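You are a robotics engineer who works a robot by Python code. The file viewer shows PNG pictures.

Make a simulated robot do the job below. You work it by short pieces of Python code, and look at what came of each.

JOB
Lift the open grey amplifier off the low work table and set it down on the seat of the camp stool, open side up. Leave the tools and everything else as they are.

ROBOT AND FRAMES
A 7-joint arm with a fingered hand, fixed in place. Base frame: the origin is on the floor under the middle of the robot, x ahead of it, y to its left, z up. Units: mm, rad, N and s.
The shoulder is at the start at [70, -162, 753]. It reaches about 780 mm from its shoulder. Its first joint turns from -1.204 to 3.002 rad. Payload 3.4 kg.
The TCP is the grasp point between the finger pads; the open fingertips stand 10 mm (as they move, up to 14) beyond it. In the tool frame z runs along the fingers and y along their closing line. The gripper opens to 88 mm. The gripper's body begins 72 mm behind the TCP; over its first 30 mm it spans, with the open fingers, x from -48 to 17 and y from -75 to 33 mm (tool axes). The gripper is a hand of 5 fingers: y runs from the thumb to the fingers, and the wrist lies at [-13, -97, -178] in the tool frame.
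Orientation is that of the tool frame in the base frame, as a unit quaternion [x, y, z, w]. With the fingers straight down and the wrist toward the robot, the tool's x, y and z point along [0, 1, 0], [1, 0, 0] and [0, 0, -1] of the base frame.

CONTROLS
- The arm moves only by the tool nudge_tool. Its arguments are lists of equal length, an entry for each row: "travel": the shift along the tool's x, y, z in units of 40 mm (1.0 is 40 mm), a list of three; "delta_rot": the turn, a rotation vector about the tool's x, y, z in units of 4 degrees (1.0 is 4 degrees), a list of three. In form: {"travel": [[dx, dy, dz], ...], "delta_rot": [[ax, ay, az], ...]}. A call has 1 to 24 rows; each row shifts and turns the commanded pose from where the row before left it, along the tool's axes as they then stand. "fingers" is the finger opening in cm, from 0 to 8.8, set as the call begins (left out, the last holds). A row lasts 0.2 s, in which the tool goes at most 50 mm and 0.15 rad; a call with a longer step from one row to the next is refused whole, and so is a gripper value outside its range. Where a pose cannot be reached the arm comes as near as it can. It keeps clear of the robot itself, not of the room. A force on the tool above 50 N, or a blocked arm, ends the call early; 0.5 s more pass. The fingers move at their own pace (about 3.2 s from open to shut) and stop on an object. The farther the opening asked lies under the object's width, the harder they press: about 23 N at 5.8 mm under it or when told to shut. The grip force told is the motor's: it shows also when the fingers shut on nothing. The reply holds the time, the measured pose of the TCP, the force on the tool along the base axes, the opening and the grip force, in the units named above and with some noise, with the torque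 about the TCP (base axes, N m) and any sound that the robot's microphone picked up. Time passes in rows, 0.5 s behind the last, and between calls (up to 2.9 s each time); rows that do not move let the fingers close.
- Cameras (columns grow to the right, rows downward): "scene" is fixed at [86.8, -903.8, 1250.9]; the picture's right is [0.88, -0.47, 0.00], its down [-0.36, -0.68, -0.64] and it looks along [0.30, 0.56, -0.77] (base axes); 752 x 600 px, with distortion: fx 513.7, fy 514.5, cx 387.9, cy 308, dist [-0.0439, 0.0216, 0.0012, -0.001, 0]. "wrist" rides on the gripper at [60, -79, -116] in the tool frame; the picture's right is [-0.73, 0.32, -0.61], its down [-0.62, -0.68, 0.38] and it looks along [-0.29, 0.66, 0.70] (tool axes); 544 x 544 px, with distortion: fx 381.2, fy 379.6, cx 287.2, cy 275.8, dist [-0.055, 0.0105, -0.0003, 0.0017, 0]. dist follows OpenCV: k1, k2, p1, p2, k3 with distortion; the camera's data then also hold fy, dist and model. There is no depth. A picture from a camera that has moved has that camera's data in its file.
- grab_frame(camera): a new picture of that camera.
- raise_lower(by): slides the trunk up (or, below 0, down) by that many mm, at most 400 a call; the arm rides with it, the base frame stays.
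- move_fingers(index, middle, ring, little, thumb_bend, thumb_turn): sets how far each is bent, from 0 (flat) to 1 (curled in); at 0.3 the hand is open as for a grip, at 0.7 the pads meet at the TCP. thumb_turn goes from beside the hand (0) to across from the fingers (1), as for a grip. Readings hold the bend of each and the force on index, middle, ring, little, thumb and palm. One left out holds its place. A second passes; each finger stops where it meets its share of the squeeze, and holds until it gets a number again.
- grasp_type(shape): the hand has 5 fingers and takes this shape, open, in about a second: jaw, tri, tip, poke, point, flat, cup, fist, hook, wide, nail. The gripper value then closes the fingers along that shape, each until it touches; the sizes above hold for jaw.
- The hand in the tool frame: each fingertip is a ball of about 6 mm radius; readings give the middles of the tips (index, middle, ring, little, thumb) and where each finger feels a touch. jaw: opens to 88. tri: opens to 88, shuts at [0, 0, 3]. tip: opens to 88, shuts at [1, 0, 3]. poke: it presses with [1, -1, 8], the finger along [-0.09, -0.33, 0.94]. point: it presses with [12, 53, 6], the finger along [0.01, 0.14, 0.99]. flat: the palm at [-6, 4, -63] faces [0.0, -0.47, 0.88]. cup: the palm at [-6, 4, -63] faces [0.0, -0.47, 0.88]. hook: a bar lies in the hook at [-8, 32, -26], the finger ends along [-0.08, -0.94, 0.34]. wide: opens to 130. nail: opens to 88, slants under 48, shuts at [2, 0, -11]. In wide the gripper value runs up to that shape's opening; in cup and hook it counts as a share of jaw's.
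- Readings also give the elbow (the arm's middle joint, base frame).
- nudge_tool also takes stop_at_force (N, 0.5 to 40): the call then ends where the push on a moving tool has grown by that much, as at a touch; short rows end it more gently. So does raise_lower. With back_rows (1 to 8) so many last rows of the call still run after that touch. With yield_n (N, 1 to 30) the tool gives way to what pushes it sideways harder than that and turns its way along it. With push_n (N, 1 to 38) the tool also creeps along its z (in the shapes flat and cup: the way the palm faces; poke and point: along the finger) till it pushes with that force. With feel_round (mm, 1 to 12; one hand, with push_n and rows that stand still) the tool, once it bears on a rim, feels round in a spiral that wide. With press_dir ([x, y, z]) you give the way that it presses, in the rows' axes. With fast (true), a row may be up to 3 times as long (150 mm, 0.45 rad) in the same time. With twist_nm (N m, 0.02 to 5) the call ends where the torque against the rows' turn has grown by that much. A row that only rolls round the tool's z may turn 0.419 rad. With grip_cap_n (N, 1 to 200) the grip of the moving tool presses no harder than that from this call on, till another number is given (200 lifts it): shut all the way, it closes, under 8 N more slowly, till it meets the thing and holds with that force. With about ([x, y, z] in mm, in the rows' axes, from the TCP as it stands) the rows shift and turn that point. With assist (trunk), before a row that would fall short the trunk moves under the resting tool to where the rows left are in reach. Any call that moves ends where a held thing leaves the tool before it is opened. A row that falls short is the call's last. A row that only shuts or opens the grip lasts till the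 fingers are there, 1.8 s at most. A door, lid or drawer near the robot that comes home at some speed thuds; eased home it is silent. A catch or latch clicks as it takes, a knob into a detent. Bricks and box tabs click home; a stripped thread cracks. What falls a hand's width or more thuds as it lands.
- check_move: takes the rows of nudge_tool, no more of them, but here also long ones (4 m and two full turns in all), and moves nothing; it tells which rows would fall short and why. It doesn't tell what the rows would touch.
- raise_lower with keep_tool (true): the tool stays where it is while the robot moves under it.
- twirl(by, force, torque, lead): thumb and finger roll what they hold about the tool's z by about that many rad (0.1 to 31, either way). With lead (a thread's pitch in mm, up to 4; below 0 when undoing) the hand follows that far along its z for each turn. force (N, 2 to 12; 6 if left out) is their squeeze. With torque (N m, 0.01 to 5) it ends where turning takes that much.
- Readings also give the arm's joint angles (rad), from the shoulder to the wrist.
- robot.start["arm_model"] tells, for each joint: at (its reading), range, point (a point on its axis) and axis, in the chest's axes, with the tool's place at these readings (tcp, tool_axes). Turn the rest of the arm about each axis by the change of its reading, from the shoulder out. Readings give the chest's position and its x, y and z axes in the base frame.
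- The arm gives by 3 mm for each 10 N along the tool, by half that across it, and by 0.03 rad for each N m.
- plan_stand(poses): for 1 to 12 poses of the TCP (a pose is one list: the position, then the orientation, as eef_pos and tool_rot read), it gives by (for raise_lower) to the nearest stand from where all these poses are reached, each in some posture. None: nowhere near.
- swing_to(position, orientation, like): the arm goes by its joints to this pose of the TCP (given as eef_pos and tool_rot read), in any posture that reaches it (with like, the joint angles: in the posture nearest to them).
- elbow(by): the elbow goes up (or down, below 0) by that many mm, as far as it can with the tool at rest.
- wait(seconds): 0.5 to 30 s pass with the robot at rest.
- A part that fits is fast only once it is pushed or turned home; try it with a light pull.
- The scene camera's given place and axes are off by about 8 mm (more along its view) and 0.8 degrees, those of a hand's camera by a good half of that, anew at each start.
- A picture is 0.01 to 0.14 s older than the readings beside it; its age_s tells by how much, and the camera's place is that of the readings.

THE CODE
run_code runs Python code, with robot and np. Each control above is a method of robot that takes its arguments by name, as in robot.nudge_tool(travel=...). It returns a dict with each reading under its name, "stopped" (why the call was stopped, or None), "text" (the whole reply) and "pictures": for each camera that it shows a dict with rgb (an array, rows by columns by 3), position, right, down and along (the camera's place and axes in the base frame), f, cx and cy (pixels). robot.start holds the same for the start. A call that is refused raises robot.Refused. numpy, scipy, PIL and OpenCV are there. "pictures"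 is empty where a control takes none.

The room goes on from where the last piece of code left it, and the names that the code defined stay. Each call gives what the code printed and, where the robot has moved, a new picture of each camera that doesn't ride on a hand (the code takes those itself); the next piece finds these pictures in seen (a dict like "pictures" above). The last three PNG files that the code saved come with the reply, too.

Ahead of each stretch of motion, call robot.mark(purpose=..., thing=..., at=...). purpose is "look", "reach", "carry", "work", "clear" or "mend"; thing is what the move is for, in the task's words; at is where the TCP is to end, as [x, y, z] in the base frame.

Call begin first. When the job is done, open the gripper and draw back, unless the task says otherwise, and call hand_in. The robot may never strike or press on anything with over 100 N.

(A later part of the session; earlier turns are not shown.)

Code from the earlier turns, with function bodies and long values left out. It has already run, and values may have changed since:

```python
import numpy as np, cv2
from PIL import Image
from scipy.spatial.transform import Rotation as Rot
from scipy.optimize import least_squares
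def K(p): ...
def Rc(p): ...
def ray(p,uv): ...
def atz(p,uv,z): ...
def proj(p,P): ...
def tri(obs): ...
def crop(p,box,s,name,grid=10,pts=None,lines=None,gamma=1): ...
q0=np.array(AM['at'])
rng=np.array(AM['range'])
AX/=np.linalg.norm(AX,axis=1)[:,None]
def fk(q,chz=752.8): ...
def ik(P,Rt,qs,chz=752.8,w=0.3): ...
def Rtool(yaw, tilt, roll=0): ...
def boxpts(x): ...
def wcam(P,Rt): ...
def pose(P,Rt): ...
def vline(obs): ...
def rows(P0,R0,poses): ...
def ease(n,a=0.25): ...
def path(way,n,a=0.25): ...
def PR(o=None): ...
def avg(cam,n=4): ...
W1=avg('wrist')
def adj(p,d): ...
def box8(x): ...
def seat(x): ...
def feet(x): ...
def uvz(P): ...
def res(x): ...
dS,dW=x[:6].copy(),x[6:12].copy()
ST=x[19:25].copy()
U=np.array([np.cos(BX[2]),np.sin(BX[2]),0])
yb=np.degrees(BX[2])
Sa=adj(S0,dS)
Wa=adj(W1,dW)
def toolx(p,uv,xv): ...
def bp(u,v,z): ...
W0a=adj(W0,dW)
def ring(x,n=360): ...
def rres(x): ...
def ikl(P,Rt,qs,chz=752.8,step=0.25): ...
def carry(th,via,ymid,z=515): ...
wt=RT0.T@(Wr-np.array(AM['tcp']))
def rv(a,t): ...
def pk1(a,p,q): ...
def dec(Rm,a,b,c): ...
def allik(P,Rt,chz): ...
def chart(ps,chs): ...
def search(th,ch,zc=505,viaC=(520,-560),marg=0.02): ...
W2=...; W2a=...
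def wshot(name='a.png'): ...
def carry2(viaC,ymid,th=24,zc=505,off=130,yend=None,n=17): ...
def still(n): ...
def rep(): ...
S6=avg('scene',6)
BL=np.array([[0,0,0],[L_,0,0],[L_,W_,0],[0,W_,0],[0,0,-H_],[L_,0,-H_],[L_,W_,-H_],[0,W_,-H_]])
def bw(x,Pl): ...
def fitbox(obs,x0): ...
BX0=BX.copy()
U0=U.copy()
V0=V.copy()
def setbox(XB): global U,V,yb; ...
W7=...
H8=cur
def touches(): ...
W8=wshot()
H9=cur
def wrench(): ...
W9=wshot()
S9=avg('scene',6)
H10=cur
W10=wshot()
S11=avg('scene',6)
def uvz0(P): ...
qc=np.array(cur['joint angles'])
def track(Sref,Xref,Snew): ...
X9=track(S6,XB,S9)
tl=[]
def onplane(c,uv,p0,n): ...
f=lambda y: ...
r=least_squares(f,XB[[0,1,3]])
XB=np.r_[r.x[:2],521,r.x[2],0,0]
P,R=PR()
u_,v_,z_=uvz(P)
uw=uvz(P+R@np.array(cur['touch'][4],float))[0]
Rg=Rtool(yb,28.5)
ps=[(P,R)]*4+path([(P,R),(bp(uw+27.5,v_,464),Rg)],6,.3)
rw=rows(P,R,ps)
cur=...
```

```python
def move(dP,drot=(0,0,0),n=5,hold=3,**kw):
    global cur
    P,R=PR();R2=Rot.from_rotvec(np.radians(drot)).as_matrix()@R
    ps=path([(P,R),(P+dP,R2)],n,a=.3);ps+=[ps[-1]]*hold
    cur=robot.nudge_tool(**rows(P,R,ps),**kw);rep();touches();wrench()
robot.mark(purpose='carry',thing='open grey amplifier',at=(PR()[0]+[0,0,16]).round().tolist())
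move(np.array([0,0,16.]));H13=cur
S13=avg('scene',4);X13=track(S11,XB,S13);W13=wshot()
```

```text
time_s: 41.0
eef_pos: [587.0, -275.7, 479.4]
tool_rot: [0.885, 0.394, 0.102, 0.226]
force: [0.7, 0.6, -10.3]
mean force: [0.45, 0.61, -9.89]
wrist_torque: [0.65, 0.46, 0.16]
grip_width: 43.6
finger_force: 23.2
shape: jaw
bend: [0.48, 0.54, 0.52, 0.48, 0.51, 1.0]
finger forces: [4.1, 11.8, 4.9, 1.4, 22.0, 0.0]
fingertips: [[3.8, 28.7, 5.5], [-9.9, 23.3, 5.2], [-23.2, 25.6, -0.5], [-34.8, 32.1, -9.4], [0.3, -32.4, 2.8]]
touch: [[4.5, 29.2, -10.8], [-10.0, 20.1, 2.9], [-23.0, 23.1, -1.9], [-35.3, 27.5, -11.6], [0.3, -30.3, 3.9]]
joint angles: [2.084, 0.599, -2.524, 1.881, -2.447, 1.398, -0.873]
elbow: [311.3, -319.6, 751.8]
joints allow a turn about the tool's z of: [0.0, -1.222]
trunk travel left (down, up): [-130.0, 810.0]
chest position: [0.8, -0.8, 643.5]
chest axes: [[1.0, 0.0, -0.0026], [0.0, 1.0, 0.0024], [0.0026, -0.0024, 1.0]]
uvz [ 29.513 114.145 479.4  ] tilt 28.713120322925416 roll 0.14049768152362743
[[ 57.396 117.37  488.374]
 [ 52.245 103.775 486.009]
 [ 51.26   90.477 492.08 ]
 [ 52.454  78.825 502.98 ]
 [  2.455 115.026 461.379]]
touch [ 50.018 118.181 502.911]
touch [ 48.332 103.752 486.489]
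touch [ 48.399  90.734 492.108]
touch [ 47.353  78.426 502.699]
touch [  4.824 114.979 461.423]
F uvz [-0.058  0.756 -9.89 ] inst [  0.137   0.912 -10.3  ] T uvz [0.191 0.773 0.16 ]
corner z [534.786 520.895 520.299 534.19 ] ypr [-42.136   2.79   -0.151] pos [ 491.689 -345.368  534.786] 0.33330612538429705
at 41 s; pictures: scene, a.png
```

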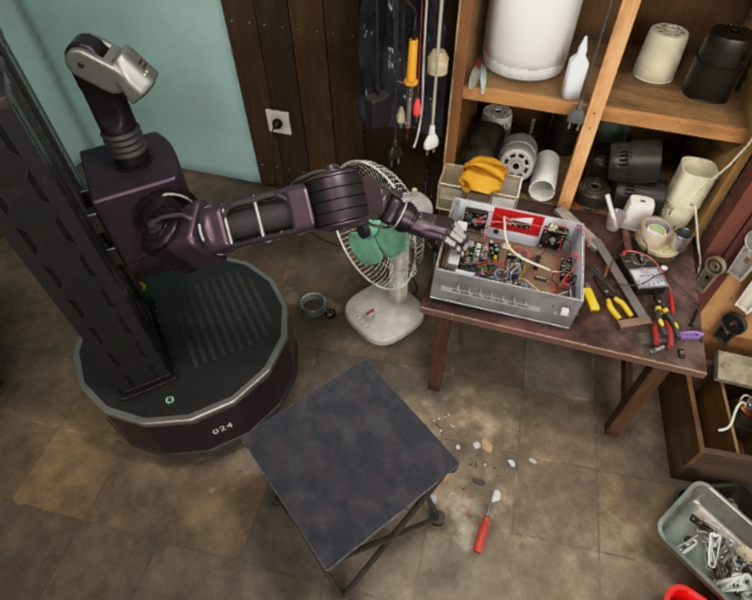

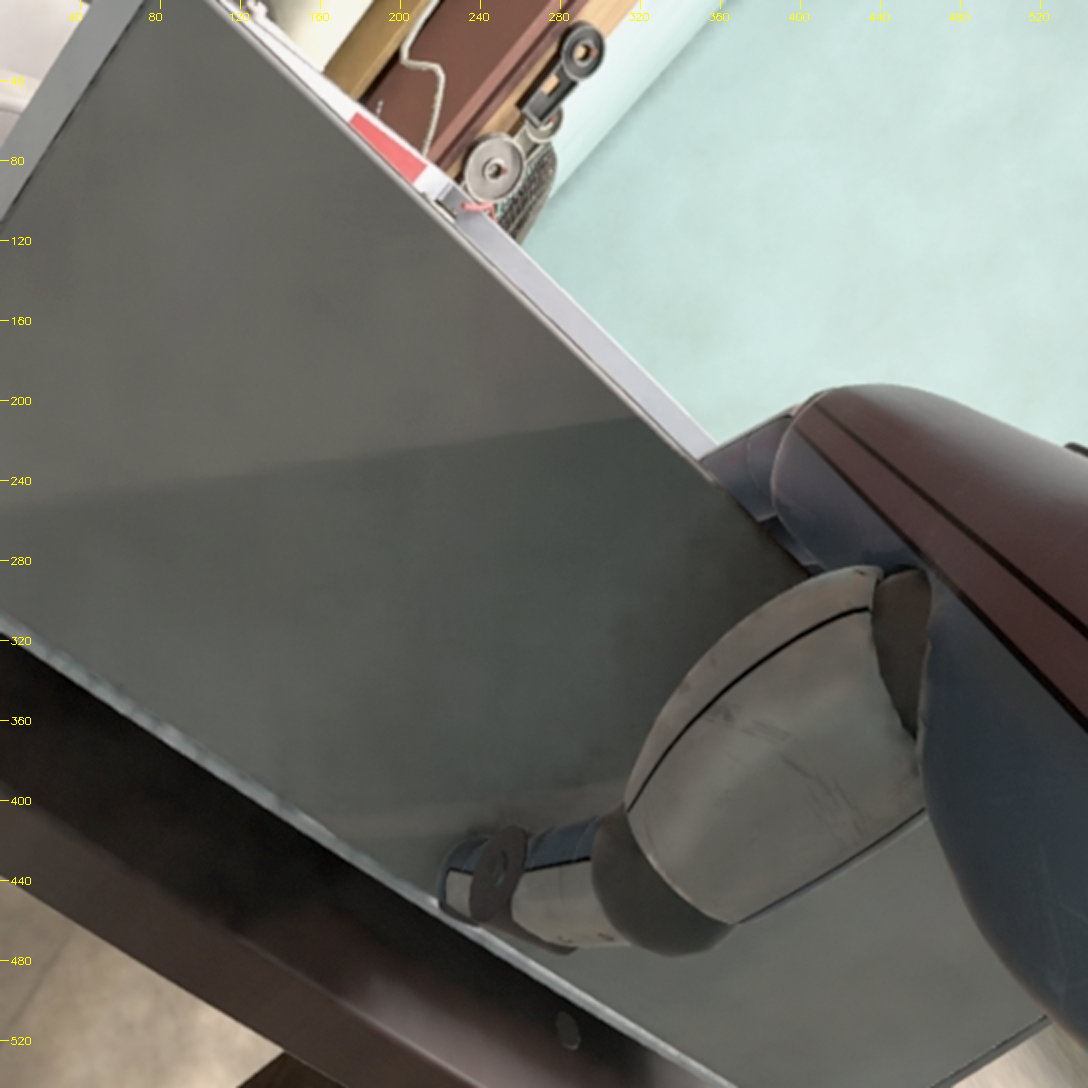

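```python
robot.mark(purpose='carry',thing='open grey amplifier',at=(PR()[0]+[0,0,20]).round().tolist())
move(np.array([0,0,20.]));H14=cur
S14=avg('scene',4);X14=track(S13,X13,S14);W14=wshot()
def inbox(X):
    P,R=PR();Rb=Rot.from_euler('ZYX',X[3:]).inv()
    for t in cur.get('touch',[]):
        try: print('  box',Rb.apply(P+R@np.array(t,float)-X[:3]))
        except Exception: print('  -')
inbox(X14)
```

```text
time_s: 43.6
eef_pos: [587.7, -274.4, 501.4]
tool_rot: [0.885, 0.393, 0.105, 0.228]
force: [0.5, -0.7, -11.7]
mean force: [0.11, 0.21, -11.23]
wrist_torque: [0.87, 0.55, 0.02]
grip_width: 45.1
finger_force: 23.3
shape: jaw
bend: [0.48, 0.53, 0.52, 0.51, 0.5, 0.99]
finger forces: [4.2, 15.4, 5.5, 1.8, 24.3, 0.0]
fingertips: [[5.2, 29.4, 4.8], [-8.8, 23.6, 4.7], [-23.2, 25.6, -0.5], [-35.0, 28.9, -10.2], [0.8, -35.3, 3.5]]
touch: [[5.7, 28.5, -6.1], [-8.8, 21.2, 3.4], [-23.0, 24.9, -3.0], [-34.8, 27.0, -7.8], [1.3, -31.6, 3.8]]
joint angles: [2.142, 0.604, -2.52, 1.895, -2.412, 1.395, -0.906]
elbow: [304.5, -324.4, 765.5]
joints allow a turn about the tool's z of: [0.0, -1.222]
trunk travel left (down, up): [-130.0, 810.0]
chest position: [0.9, -0.9, 643.4]
chest axes: [[1.0, 0.0, -0.0027], [0.0, 1.0, 0.0026], [0.0027, -0.0026, 1.0]]
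uvz [ 29.193 115.586 501.4  ] tilt 29.0621613358578 roll 0.3803016158900003
[[ 57.323 120.139 511.52 ]
 [ 51.917 106.266 508.697]
 [ 50.841  91.849 514.118]
 [ 48.769  80.023 524.122]
 [  0.063 117.122 481.199]]
touch [ 51.252 120.704 520.614]
touch [ 49.188 106.323 508.668]
touch [ 49.019  92.075 515.965]
touch [ 48.279  80.253 521.102]
touch [  3.453 117.542 482.737]
F uvz [ -0.054   0.231 -11.23 ] inst [  0.836  -0.203 -11.7  ] T uvz [0.299 0.985 0.02 ]
corner z [557.754 524.98  521.416 554.189] ypr [-44.855   6.595  -0.909] pos [ 490.665 -343.787  557.754] 0.7735882209768761
  box [ 45.483 124.776 -30.154]
  box [ 45.813 110.477 -42.37 ]
  box [ 45.801  96.138 -35.252]
  box [ 45.302  84.214 -30.327]
  box [  2.688 118.95  -73.328]
at 44 s; pictures: scene, a.png
```

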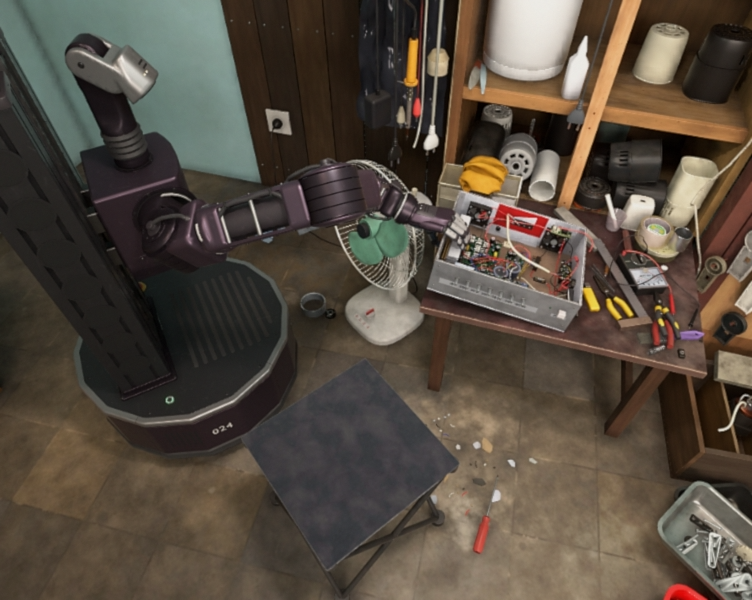

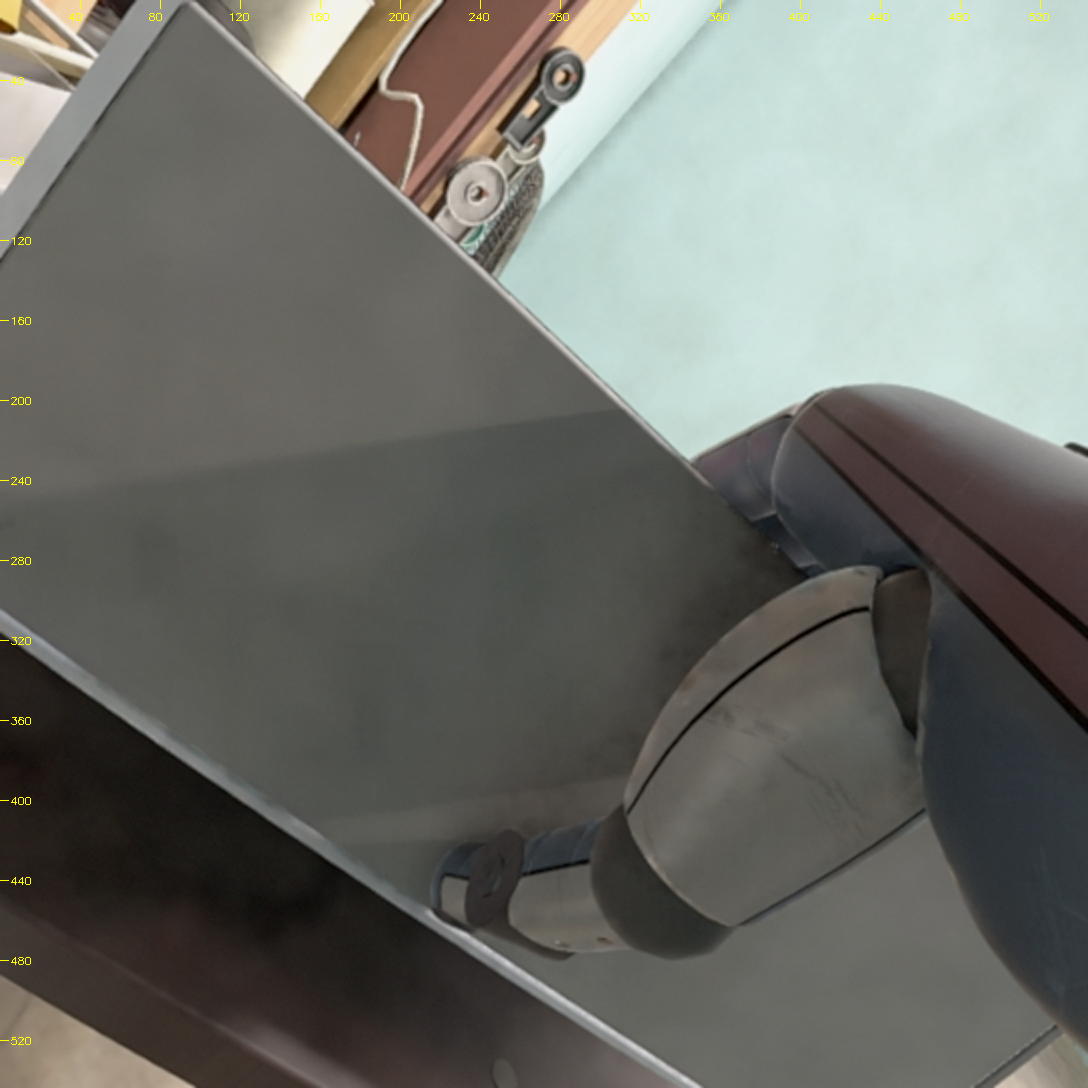

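```python
robot.mark(purpose='carry',thing='open grey amplifier',at=(PR()[0]+[0,0,15]).round().tolist())
move(np.array([0,0,15.]),n=4);H15=cur
W15=wshot();S15=avg('scene',2);X15=track(S14,X14,S15);inbox(X15)
crop(S15,(405,165,615,345),6,'b.png',pts=proj(Sa,bw(X15,BL[:6])))
```

```text
time_s: 45.1
eef_pos: [586.3, -274.4, 516.5]
tool_rot: [0.884, 0.394, 0.104, 0.228]
force: [-1.1, -0.7, -12.1]
mean force: [-0.09, -0.01, -12.33]
wrist_torque: [0.97, 0.7, 0.05]
grip_width: 48.3
finger_force: 23.2
shape: jaw
bend: [0.48, 0.53, 0.52, 0.51, 0.49, 1.0]
finger forces: [4.1, 16.9, 6.3, 1.5, 26.6, 0.0]
fingertips: [[5.2, 29.4, 4.8], [-8.8, 23.6, 4.7], [-23.2, 25.6, -0.5], [-35.0, 28.9, -10.2], [-1.1, -35.3, 2.1]]
touch: [[5.3, 27.7, -3.9], [-9.7, 20.8, 2.8], [-23.4, 24.2, -2.9], [-36.3, 27.7, -8.1], [-1.6, -32.6, 4.1]]
joint angles: [2.176, 0.613, -2.513, 1.901, -2.386, 1.389, -0.942]
elbow: [298.0, -325.5, 772.8]
joints allow a turn about the tool's z of: [0.175, -1.222]
trunk travel left (down, up): [-130.0, 810.0]
chest position: [1.0, -1.0, 643.3]
chest axes: [[1.0, 0.0, -0.0028], [0.0, 1.0, 0.0027], [0.0028, -0.0027, 1.0]]
uvz [ 28.134 114.671 516.5  ] tilt 29.032295492276933 roll 0.24122389419723878
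[[ 56.26  119.308 526.593]
 [ 50.881 105.416 523.807]
 [ 49.839  91.01  529.263]
 [ 47.798  79.204 539.296]
 [ -1.725 114.204 497.528]]
touch [ 50.553 119.485 533.375]
touch [ 47.495 104.578 524.105]
touch [ 47.447  90.849 530.681]
touch [ 47.744  77.915 536.872]
touch [  1.596 113.644 497.088]
F uvz [ -0.062  -0.066 -12.33 ] inst [ -0.375  -1.249 -12.1  ] T uvz [0.276 1.164 0.05 ]
corner z [576.084 536.198 520.748 560.633] ypr [-45.305   8.034  -3.954] pos [ 493.622 -342.527  576.084] 0.5421173009616496
  box [ 44.319 122.602 -28.49 ]
  box [ 43.747 108.189 -38.951]
  box [ 43.841  94.072 -33.256]
  box [ 44.268  80.796 -27.847]
  box [  1.513 115.926 -71.742]
at 45 s; pictures: scene, a.png, b.png
```

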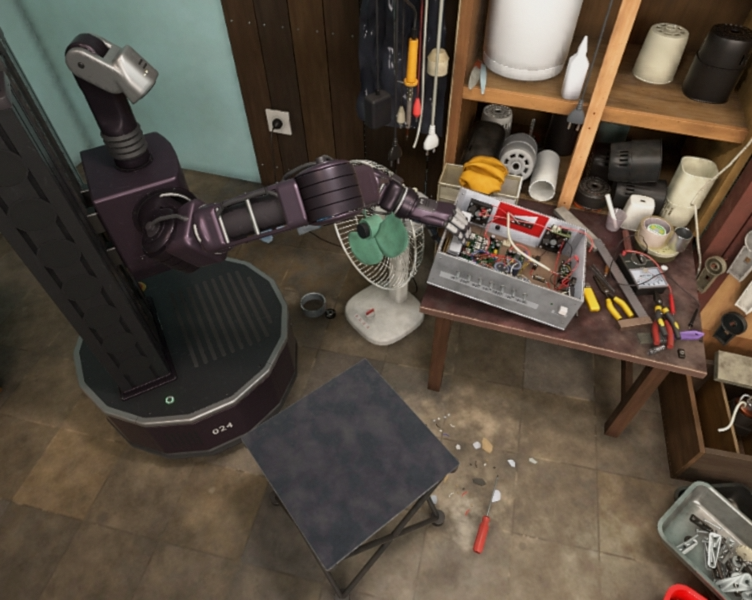

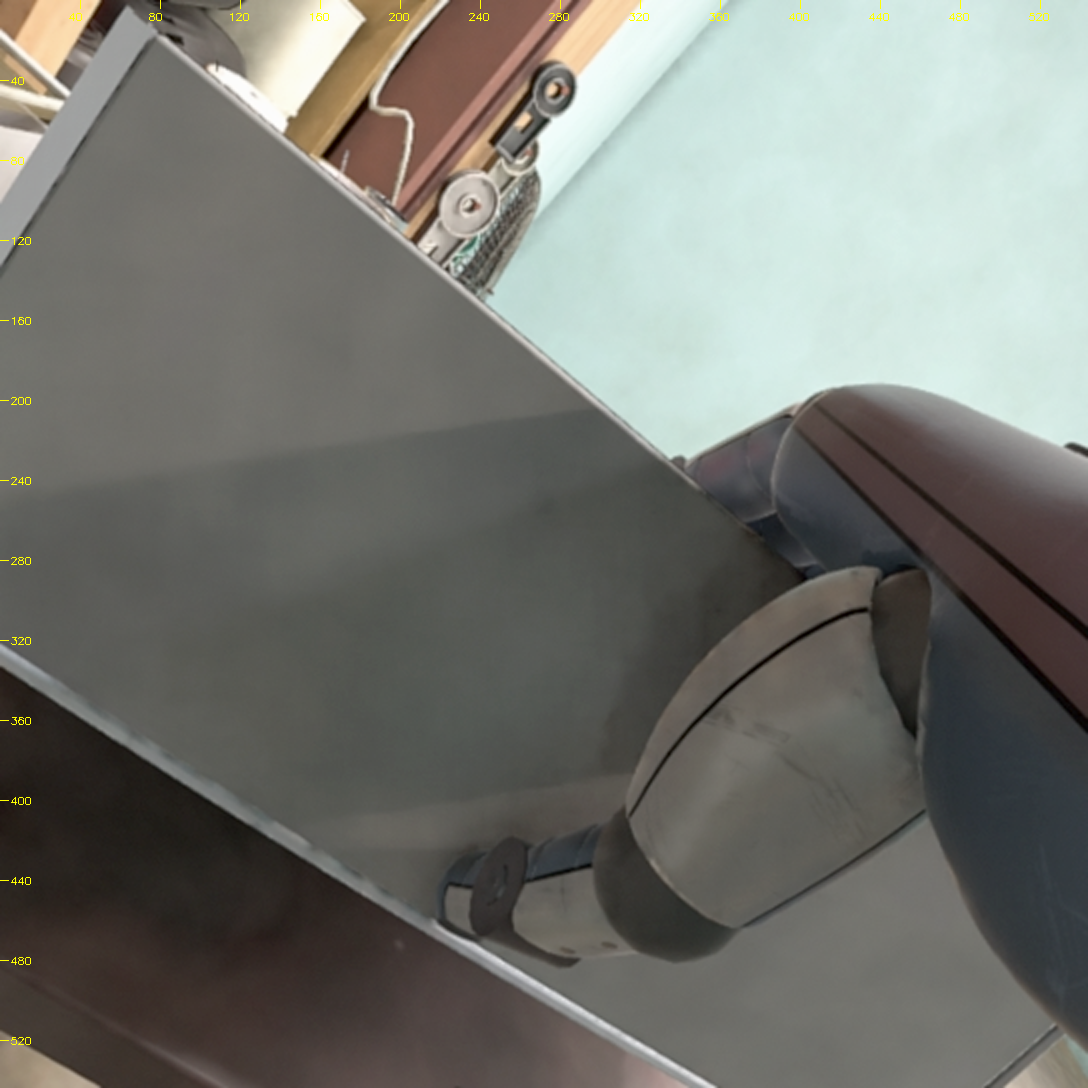

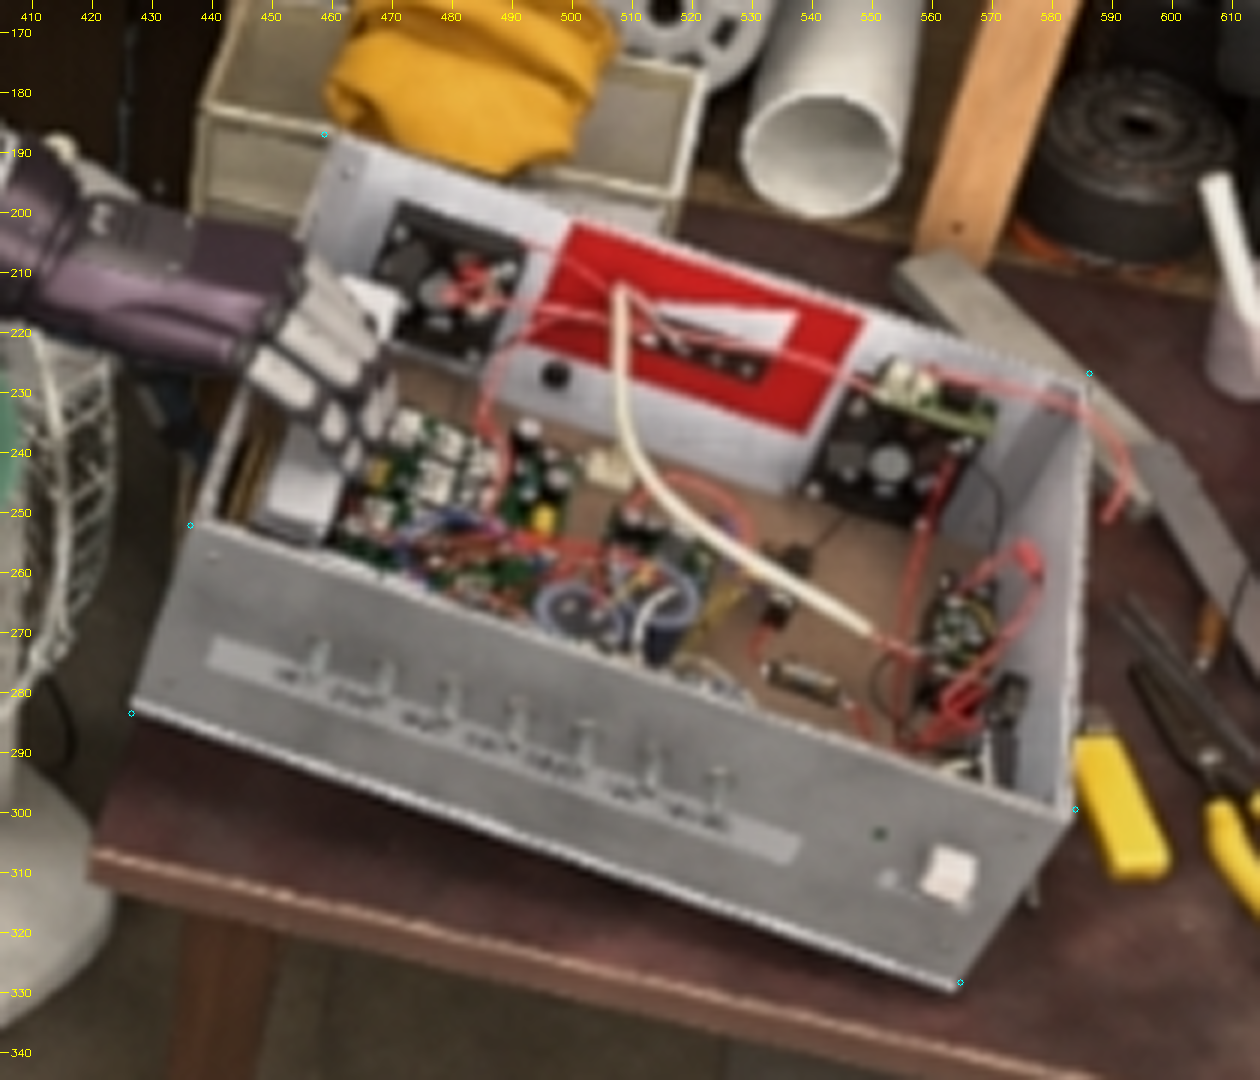

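```python
robot.mark(purpose='carry',thing='open grey amplifier',at=(PR()[0]+[0,0,15]).round().tolist())
move(np.array([0,0,15.]),n=4);H16=cur
W16=wshot();S16=avg('scene',2);X16=track(S15,X15,S16);inbox(X16)
def edges(Wn):
    g=cv2.GaussianBlur(cv2.cvtColor(Wn['rgb'],cv2.COLOR_RGB2GRAY).astype(float),(0,0),1.2);out=[]
    for x_,y0,y1 in[(20,300,380),(160,390,470),(300,480,540)]:
        d=-np.gradient(g[y0:y1,x_-2:x_+3].mean(1));k=d.argmax();k=min(max(k,1),len(d)-2);out.append(y0+k+0.5*(d[k-1]-d[k+1])/(d[k-1]-2*d[k]+d[k+1]))
    for x_,y0,y1 in[(300,160,240)]:
        d=-np.gradient(g[y0:y1,x_-2:x_+3].mean(1));k=d.argmax();k=min(max(k,1),len(d)-2);out.append(y0+k+0.5*(d[k-1]-d[k+1])/(d[k-1]-2*d[k]+d[k+1]))
    return np.array(out)
for Wn in (W13,W14,W15,W16): print(edges(Wn))
cur=robot.wait(seconds=1.0);print(cur['text']);wrench();W17=avg('wrist',2);print(edges(W17));H17=cur
```

```text
time_s: 46.5
eef_pos: [586.5, -273.6, 530.8]
tool_rot: [0.884, 0.394, 0.104, 0.227]
force: [-0.9, -0.2, -12.0]
mean force: [-0.27, 0.43, -12.64]
wrist_torque: [1.05, 0.76, -0.02]
grip_width: 49.4
finger_force: 23.2
shape: jaw
bend: [0.47, 0.53, 0.52, 0.51, 0.48, 1.0]
finger forces: [3.7, 19.5, 6.8, 1.6, 27.6, 0.0]
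fingertips: [[4.3, 29.4, 5.2], [-8.8, 23.6, 4.7], [-23.2, 25.6, -0.5], [-36.3, 28.6, -10.2], [0.0, -36.9, 2.0]]
touch: [[5.0, 27.3, -1.5], [-9.0, 22.5, 3.8], [-22.9, 24.9, -2.5], [-36.0, 26.3, -8.3], [-0.3, -34.4, 5.9]]
joint angles: [2.211, 0.618, -2.505, 1.904, -2.361, 1.391, -0.974]
elbow: [294.4, -326.7, 784.2]
joints allow a turn about the tool's z of: [0.175, -1.222]
trunk travel left (down, up): [-130.0, 810.0]
chest position: [1.0, -1.0, 643.4]
chest axes: [[1.0, 0.0, -0.0029], [0.0, 1.0, 0.0028], [0.0029, -0.0028, 1.0]]
uvz [ 27.762 115.407 530.8  ] tilt 28.9308605957723 roll 0.28652683289723646
[[ 56.082 119.14  540.493]
 [ 50.524 106.151 538.059]
 [ 49.495  91.74  543.506]
 [ 47.187  78.631 553.381]
 [ -3.558 116.079 511.199]]
touch [ 51.016 119.908 545.344]
touch [ 49.123 105.976 538.314]
touch [ 47.92   92.062 544.919]
touch [ 46.099  78.965 550.607]
touch [  0.51  115.716 508.994]
F uvz [ -0.485   0.149 -12.64 ] inst [ -0.55  -0.74 -12.  ] T uvz [ 0.298  1.262 -0.02 ]
corner z [596.089 549.539 520.511 567.061] ypr [-48.38    9.388  -7.471] pos [ 494.615 -336.339  596.089] 1.749404679614031
  box [ 44.375 122.612 -28.395]
  box [ 45.477 109.573 -37.108]
  box [ 45.027  94.88  -32.358]
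  box [ 44.016  81.041 -28.527]
  box [  1.451 117.624 -73.366]
[328.999 421.355 508.898 188.87 ]
[329.832 427.014 514.939 193.359]
[345.364 434.432 514.031 204.318]
[351.905 438.136 515.195 212.717]
time_s: 47.5
eef_pos: [586.5, -273.7, 530.7]
tool_rot: [0.884, 0.393, 0.104, 0.228]
force: [0.9, -0.6, -12.6]
mean force: [-0.29, 0.15, -12.54]
wrist_torque: [1.03, 0.74, -0.01]
grip_width: 49.6
finger_force: 22.8
shape: jaw
bend: [0.47, 0.53, 0.52, 0.51, 0.48, 1.0]
finger forces: [4.1, 20.0, 5.8, 1.7, 27.8, 0.0]
fingertips: [[4.3, 29.4, 5.2], [-8.8, 23.6, 4.7], [-23.2, 25.6, -0.5], [-36.0, 28.7, -11.0], [0.0, -36.9, 2.0]]
touch: [[4.0, 28.5, -1.3], [-8.0, 22.5, 2.7], [-21.5, 25.1, -2.6], [-35.5, 25.9, -7.4], [0.2, -33.8, 4.6]]
joint angles: [2.211, 0.618, -2.505, 1.904, -2.363, 1.391, -0.972]
elbow: [294.1, -325.9, 784.1]
trunk travel left (down, up): [-130.0, 810.0]
chest position: [1.0, -1.0, 643.4]
chest axes: [[1.0, 0.0, -0.0029], [0.0, 1.0, 0.0028], [0.0029, -0.0028, 1.0]]
F uvz [ -0.318  -0.076 -12.54 ] inst [  1.073   0.134 -12.6  ] T uvz [ 0.296  1.233 -0.01 ]
[351.693 438.291 515.437 212.607]
at 48 s; pictures: scene, a.png
```

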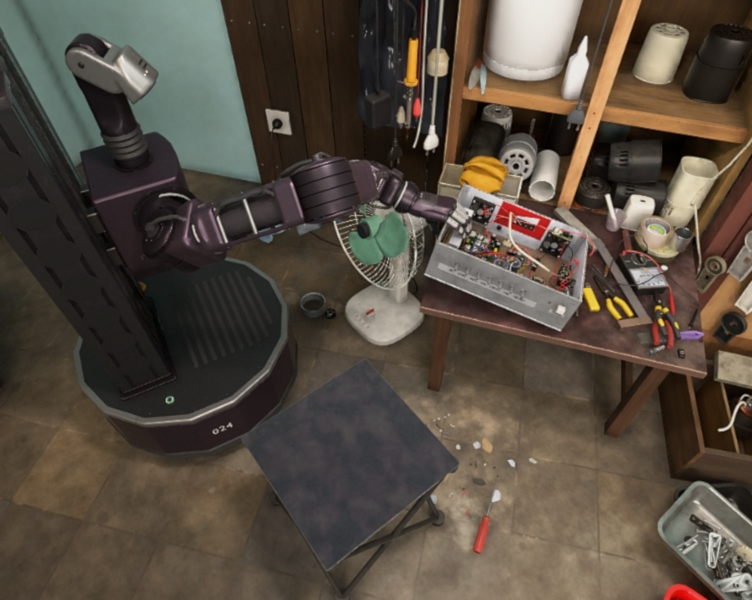

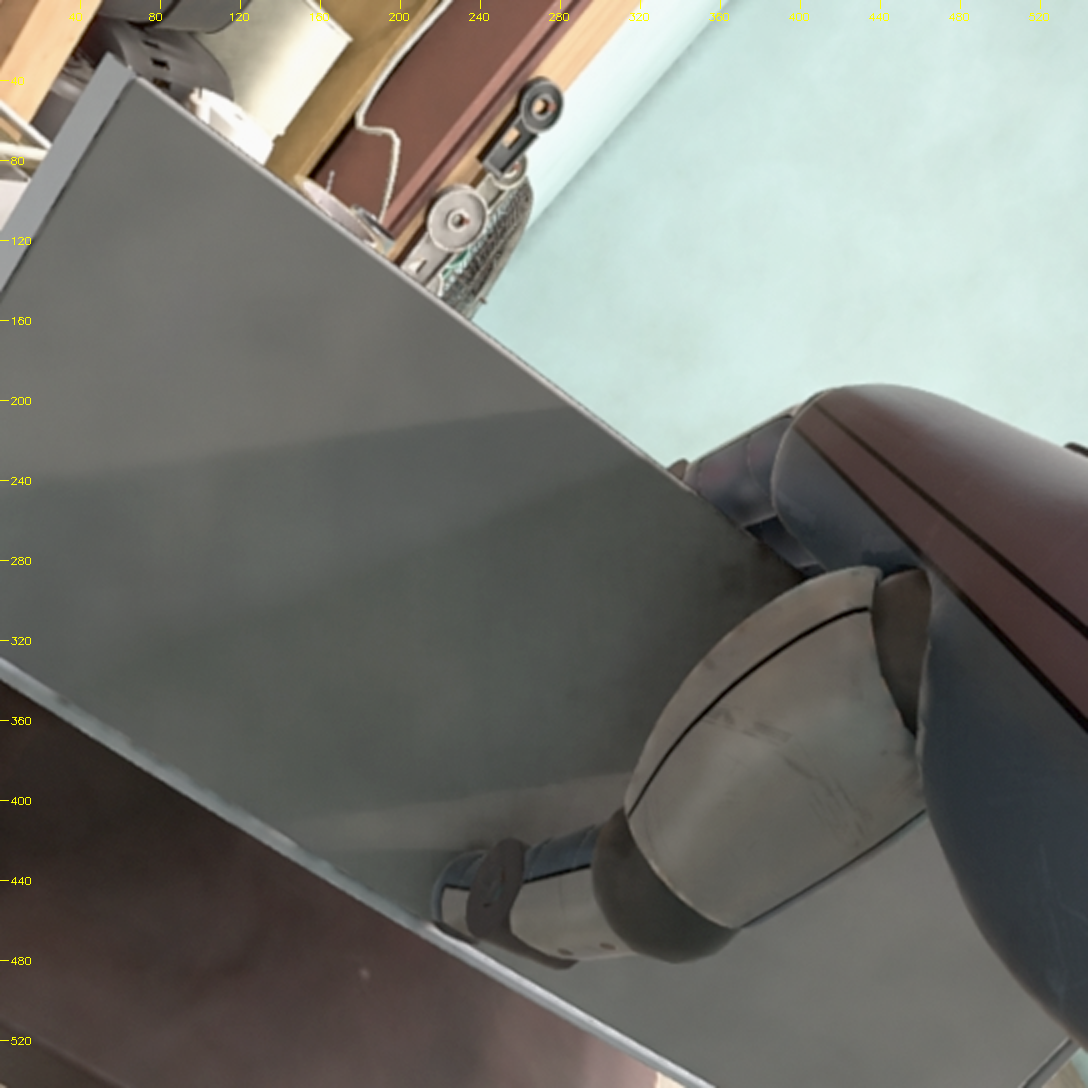

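```python
robot.mark(purpose='carry',thing='open grey amplifier',at=(PR()[0]+[0,0,18]).round().tolist())
move(np.array([0,0,18.]),n=5);H18=cur
W18=wshot();print(edges(W17),edges(W18));S18=avg('scene',3);X18=track(S16,X16,S18);inbox(X18)
crop(S18,(405,160,615,340),6,'b.png',pts=proj(Sa,bw(X18,BL[:6])))
```

```text
time_s: 49.2
eef_pos: [588.0, -274.5, 547.6]
tool_rot: [0.884, 0.395, 0.105, 0.227]
force: [0.3, -0.1, -11.9]
mean force: [0.09, 0.26, -12.59]
wrist_torque: [1.07, 0.8, -0.02]
grip_width: 49.7
finger_force: 22.8
shape: jaw
bend: [0.47, 0.53, 0.52, 0.51, 0.48, 0.99]
finger forces: [4.3, 20.9, 5.6, 1.5, 28.5, 0.0]
fingertips: [[4.3, 29.4, 5.2], [-10.0, 22.8, 5.3], [-23.2, 25.6, -0.5], [-36.0, 28.7, -11.0], [0.0, -36.9, 2.0]]
touch: [[5.0, 27.9, -0.2], [-9.0, 22.5, 2.9], [-21.9, 25.8, -2.6], [-35.8, 25.5, -8.3], [0.3, -33.4, 5.6]]
joint angles: [2.253, 0.621, -2.496, 1.902, -2.327, 1.386, -1.016]
elbow: [286.3, -329.1, 790.5]
joints allow a turn about the tool's z of: [0.175, -1.222]
trunk travel left (down, up): [-130.0, 810.0]
chest position: [1.0, -1.0, 643.4]
chest axes: [[1.0, 0.0, -0.0029], [0.0, 1.0, 0.0028], [0.0029, -0.0028, 1.0]]
uvz [ 29.485 115.707 547.6  ] tilt 28.964593687708582 roll 0.3615261143499632
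[[ 57.791 119.49  557.315]
 [ 51.835 105.305 553.941]
 [ 51.263  92.072 560.288]
 [ 48.683  79.245 570.895]
 [ -1.824 116.335 527.981]]
touch [ 53.875 120.228 561.318]
touch [ 50.427 106.315 555.902]
touch [ 50.442  93.373 562.231]
touch [ 47.195  79.493 566.985]
touch [  2.986 116.567 526.528]
F uvz [ -0.102   0.256 -12.59 ] inst [  0.292   0.12  -11.9  ] T uvz [ 0.287  1.305 -0.02 ]
[351.693 438.291 515.437 212.607] [351.92  438.59  516.436 213.453]
corner z [614.767 562.261 532.616 585.122] ypr [-48.738  10.602  -7.66 ] pos [ 495.807 -336.454  614.767] 1.1373563916238254
  box [ 46.955 123.018 -29.454]
  box [ 46.476 109.637 -36.903]
  box [ 47.076  96.061 -32.119]
  box [ 44.918  81.402 -29.619]
  box [  4.306 118.267 -73.861]
at 49 s; pictures: scene, a.png, b.png
```

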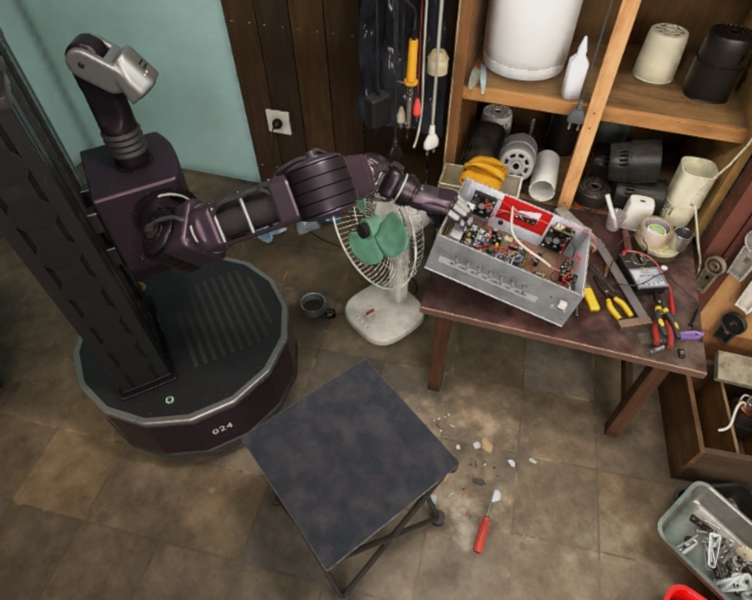

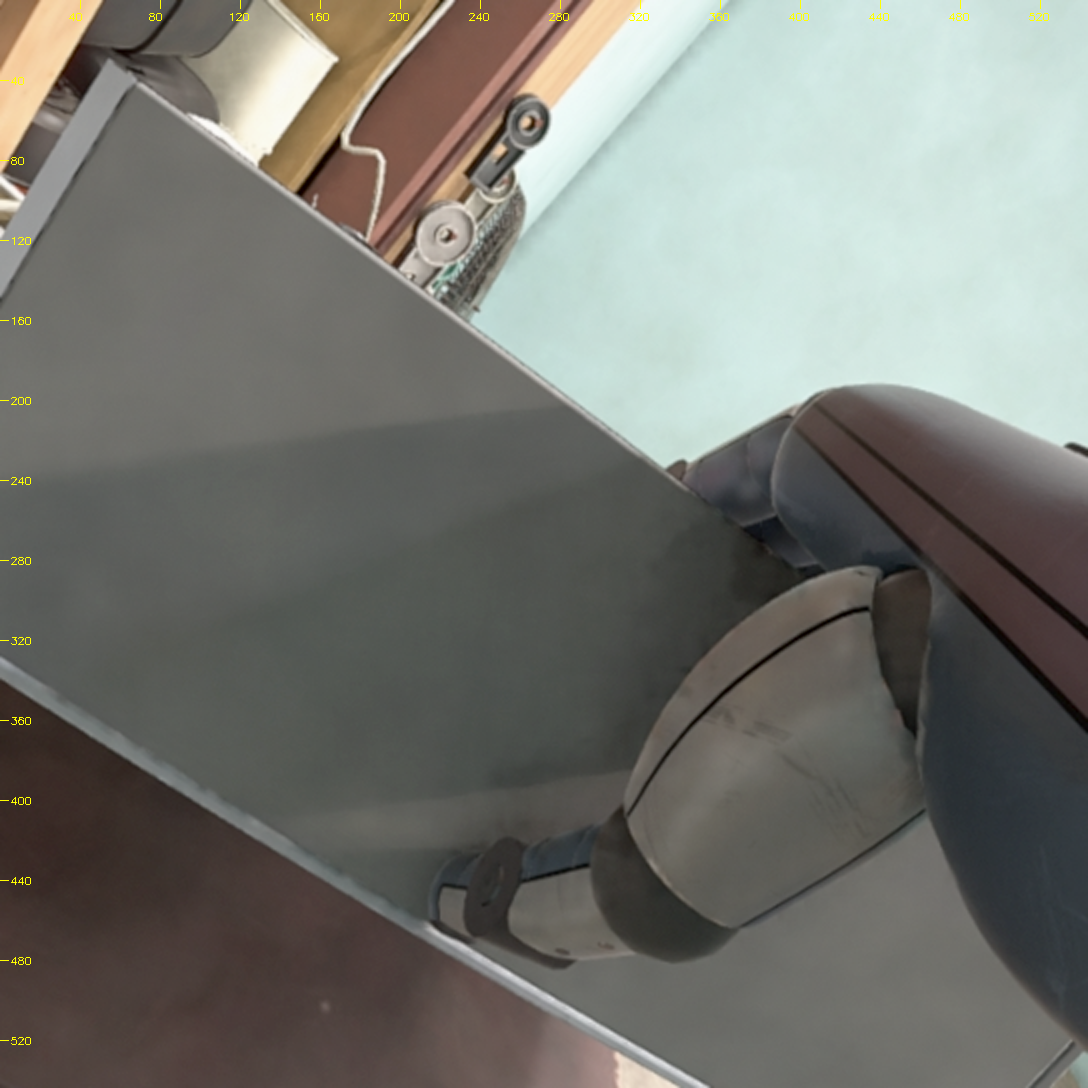

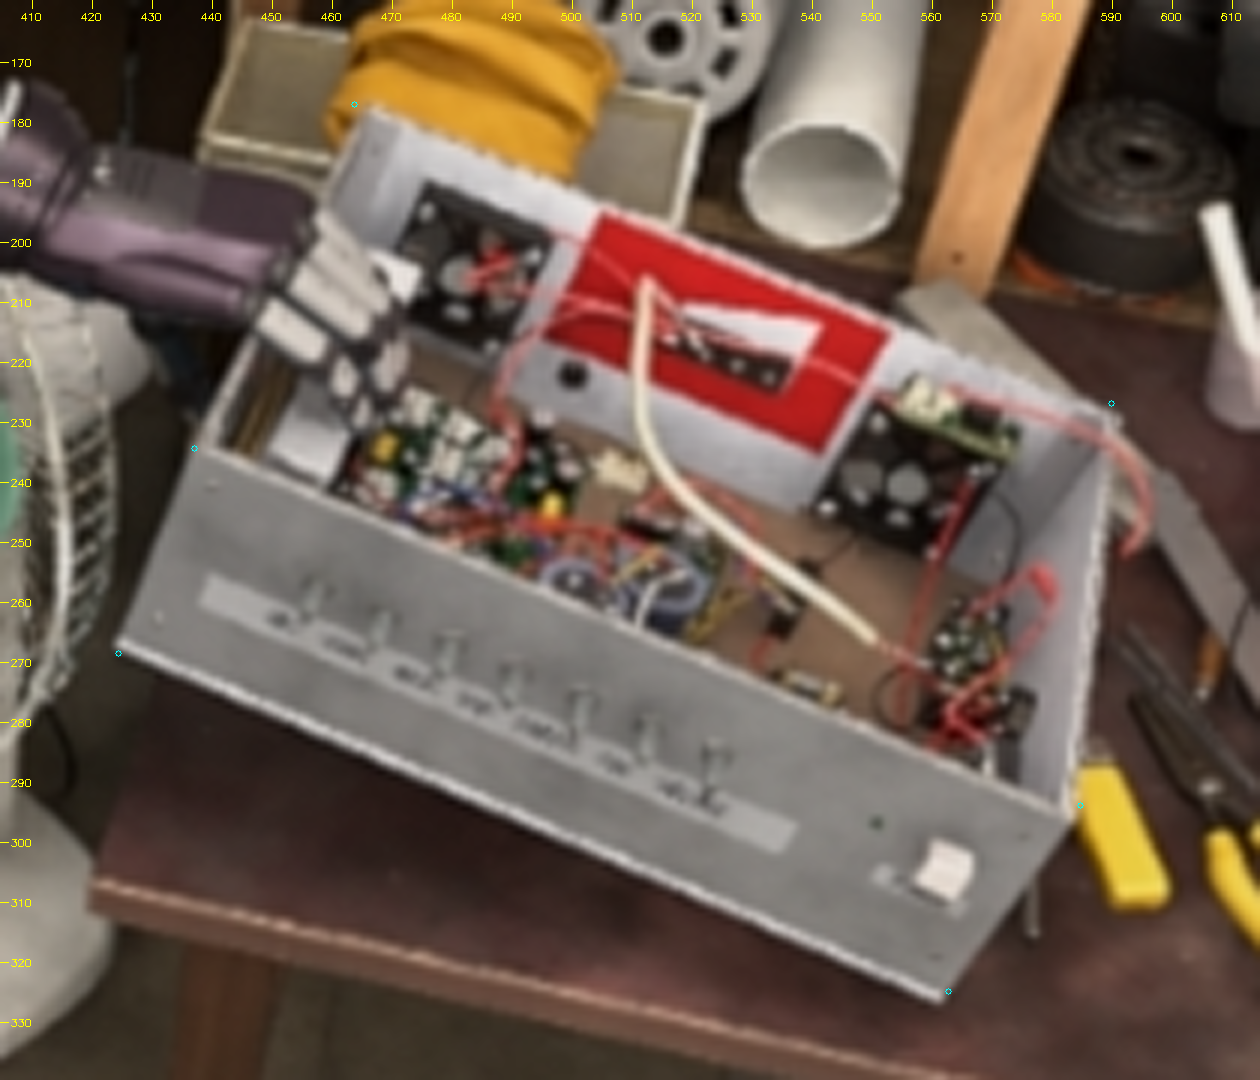

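```python
W18a=adj(W18,dW);P,R=PR()
def fit2(sobs,wobs,x0,Wc=None,use_touch=True):
    P,R=PR()
    def f(x):
        r=[(proj(Sa,bw(x,BL[i]))[0]-uv)/.5 for i,uv in sobs]+[(proj(Wc,bw(x,BL[i]))[0]-uv)/4 for i,uv in wobs]
        if use_touch:
            Rb=Rot.from_euler('ZYX',x[3:]).inv();t=lambda k:Rb.apply(P+R@np.array(cur['touch'][k],float)-x[:3])
            r.append([t(4)[0]/1.5,(t(1)[0]-42)/1.5,(t(0)[2]+28)/1.5])
        return np.concatenate(r)
    r=least_squares(f,x0,x_scale=[1,1,1,.01,.01,.01]);print(r.x[:3],np.degrees(r.x[3:]),r.fun.round(1));return r.x
X18=fit2([(0,(437.7,233.8)),(1,(583.8,296)),(2,(591,228.3)),(3,(465.7,176.8)),(4,(423.8,268)),(5,(562,326.6))],[(3,(53,29))],X18,W18a)
Bw=bw(X18,BL);print(uvz0(Bw));BT=(Bw-P)@R
print('screwdriver',uvz0(atz(Sa,(577.5,315.5),433)),uvz0(atz(Sa,(577,261),445)),uvz0(atz(Sa,(578,279),445)))
print('lighter',uvz0(atz(Sa,(582,288),440)))
tb=[atz(Sa,uv,430) for uv in[(420,306.3),(706.5,373.5)]];print('table front',tb,[uvz0(t) for t in tb])
tn=np.array([-(tb[1]-tb[0])[1],(tb[1]-tb[0])[0]]);tn/=np.linalg.norm(tn)
qc=np.array(cur['joint angles']);chz=643.4
def jac(q):
    p,Rq,pts=fk(q,chz);J=np.zeros((6,7));Rr=np.eye(3)
    for i in range(7):
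        a=Rr@AX[i];J[:3,i]=np.cross(a,p-pts[i]);J[3:,i]=300*a;Rr=Rr@Rot.from_rotvec(AX[i]*(q[i]-q0[i])).as_matrix()
    return p,Rq,J
from scipy.optimize import lsq_linear
def follow(ps,q):
    Qs=[];Es=[]
    for p_,R_ in ps:
        for it in range(3):
            p,Rq,J=jac(q);e=np.r_[p_-p,300*Rot.from_matrix(R_@Rq.T).as_rotvec()]
            q=q+lsq_linear(np.vstack([J,5*np.eye(7)]),np.r_[e,np.zeros(7)],bounds=(rng[:,0]-q-1e-6,rng[:,1]-q+1e-6),method='bvls').x
        Qs.append(q);Es.append(np.linalg.norm(e))
    return np.array(Qs),np.array(Es)
yh=np.degrees(np.arctan2(R[1,1],R[0,1]));CT=BT[4:].mean(0);print(yh,CT)
def bez(Ps,t):
    Ps=np.array(Ps,float)
    while len(Ps)>1: Ps=Ps[:-1]*(1-t)+Ps[1:]*t
    return Ps[0]
def mk(c1,c2,yend,thend,zend,ts):
    Re=Rtool(yend,thend);Pe=ST[:3]-Re@CT;Pe[2]=zend
    C=[np.r_[P,yh,29],c1,c2,np.r_[Pe,yend,thend]]
    return [(b[:3],Rtool(b[3],b[4])) for b in [bez(C,t) for t in ts]]
def clear(ps):
    m=1e9
    for p_,R_ in ps:
        B=BT[4:]@R_.T+p_;E=np.vstack([np.linspace(B[i],B[(i+1)%4],8) for i in range(4)])
        over=((E[:,:2]-tb[0][:2])@tn>-25)&(uvz0(E)[:,0]>-40)
        if over.any(): m=min(m,E[over,2].min()-430)
    return m
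out=[]
for yend in (8,15):
 for thend in (29,33):
  for z2 in (470,520):
   for y1,y2 in [(-40,-30),(-40,-15),(-30,-15),(-30,0),(-45,-45)]:
    for c2 in [(330,-560),(320,-500)]:
        ps=mk([490,-380,600,y1,29],[*c2,z2,y2,thend],yend,thend,470,np.linspace(0,1,25)[1:]);Qs,Es=follow(ps,qc)
        out.append((np.abs(np.diff(Qs,axis=0)).max().round(2),np.abs(np.diff(Qs,2,axis=0)).max().round(2),Es.max().round(1),round(clear(ps)),yend,thend,z2,y1,y2,c2))
for o in sorted(out,key=lambda o:o[1]+o[2])[:25]: print(*o)
```

```text
[ 497.825 -335.292  613.172] [-49.725  10.947  -7.3  ] [-0.4  0.8  0.4  0.   0.6  0.5  0.3  0.   1.6 -0.4 -0.6 -0.5 -0.2  0.6  1.5  1.5 -0.7]
[[  6.321  18.467 613.172]
 [279.435 -44.095 558.98 ]
 [324.226 175.893 530.752]
 [ 51.112 238.454 584.943]
 [-11.958  11.412 529.191]
 [261.156 -51.149 474.999]
 [305.947 168.838 446.771]
 [ 32.833 231.4   500.963]]
screwdriver [308.854  16.479 433.   ] [317.424 163.804 445.   ] [314.67  108.783 445.   ]
lighter [322.685  88.401 440.   ]
table front [array([ 467.771, -341.078,  430.   ]), array([ 864.19 , -743.362,  430.   ])] [array([-14.269,  -4.177, 430.   ]), array([544.168, -88.611, 430.   ])]
-41.95343248942744 [-22.294  64.99  103.956]
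0.71 0.69 0.7 -21 8 33 470 -30 -15 (320, -500)
0.8 0.78 1.3 -36 8 29 470 -30 -15 (320, -500)
0.92 0.92 1.3 -10 8 33 470 -40 -15 (330, -560)
0.68 0.58 1.8 -16 8 33 470 -40 -15 (320, -500)
0.79 0.78 1.8 -5 8 33 470 -40 -30 (330, -560)
0.9 0.89 2.0 -9 8 29 470 -40 -30 (330, -560)
1.01 1.03 1.9 1 8 33 520 -30 -15 (320, -500)
1.16 1.17 1.8 -36 15 29 470 -40 -15 (320, -500)
0.94 0.93 2.2 -16 15 33 470 -30 -15 (330, -560)
0.84 0.8 2.4 6 8 33 520 -40 -15 (320, -500)
1.1 1.11 2.1 -42 8 29 470 -30 0 (320, -500)
1.07 1.08 2.6 -23 8 29 470 -40 -15 (330, -560)
1.19 1.21 2.9 -14 8 29 520 -30 -15 (320, -500)
1.12 1.15 3.0 17 8 33 520 -40 -30 (330, -560)
1.0 0.96 3.2 -29 8 29 470 -30 -15 (330, -560)
1.03 0.99 3.3 -36 15 29 470 -30 -15 (320, -500)
0.83 0.76 3.9 -21 8 33 470 -30 0 (330, -560)
1.04 1.03 3.7 -29 15 29 470 -30 -15 (330, -560)
0.9 0.83 4.5 -7 8 29 520 -40 -15 (320, -500)
0.76 0.62 4.9 -29 8 29 470 -40 -15 (320, -500)
1.09 1.1 4.8 -23 15 29 470 -40 -30 (320, -500)
0.73 0.59 5.5 -23 8 29 470 -40 -30 (320, -500)
0.83 0.71 5.5 -26 15 33 470 -30 0 (320, -500)
1.35 1.37 5.0 11 8 29 520 -40 -30 (330, -560)
0.77 0.59 6.2 -21 15 33 470 -30 -15 (320, -500)
at 49 s; pictures: none, as the robot has not moved
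```

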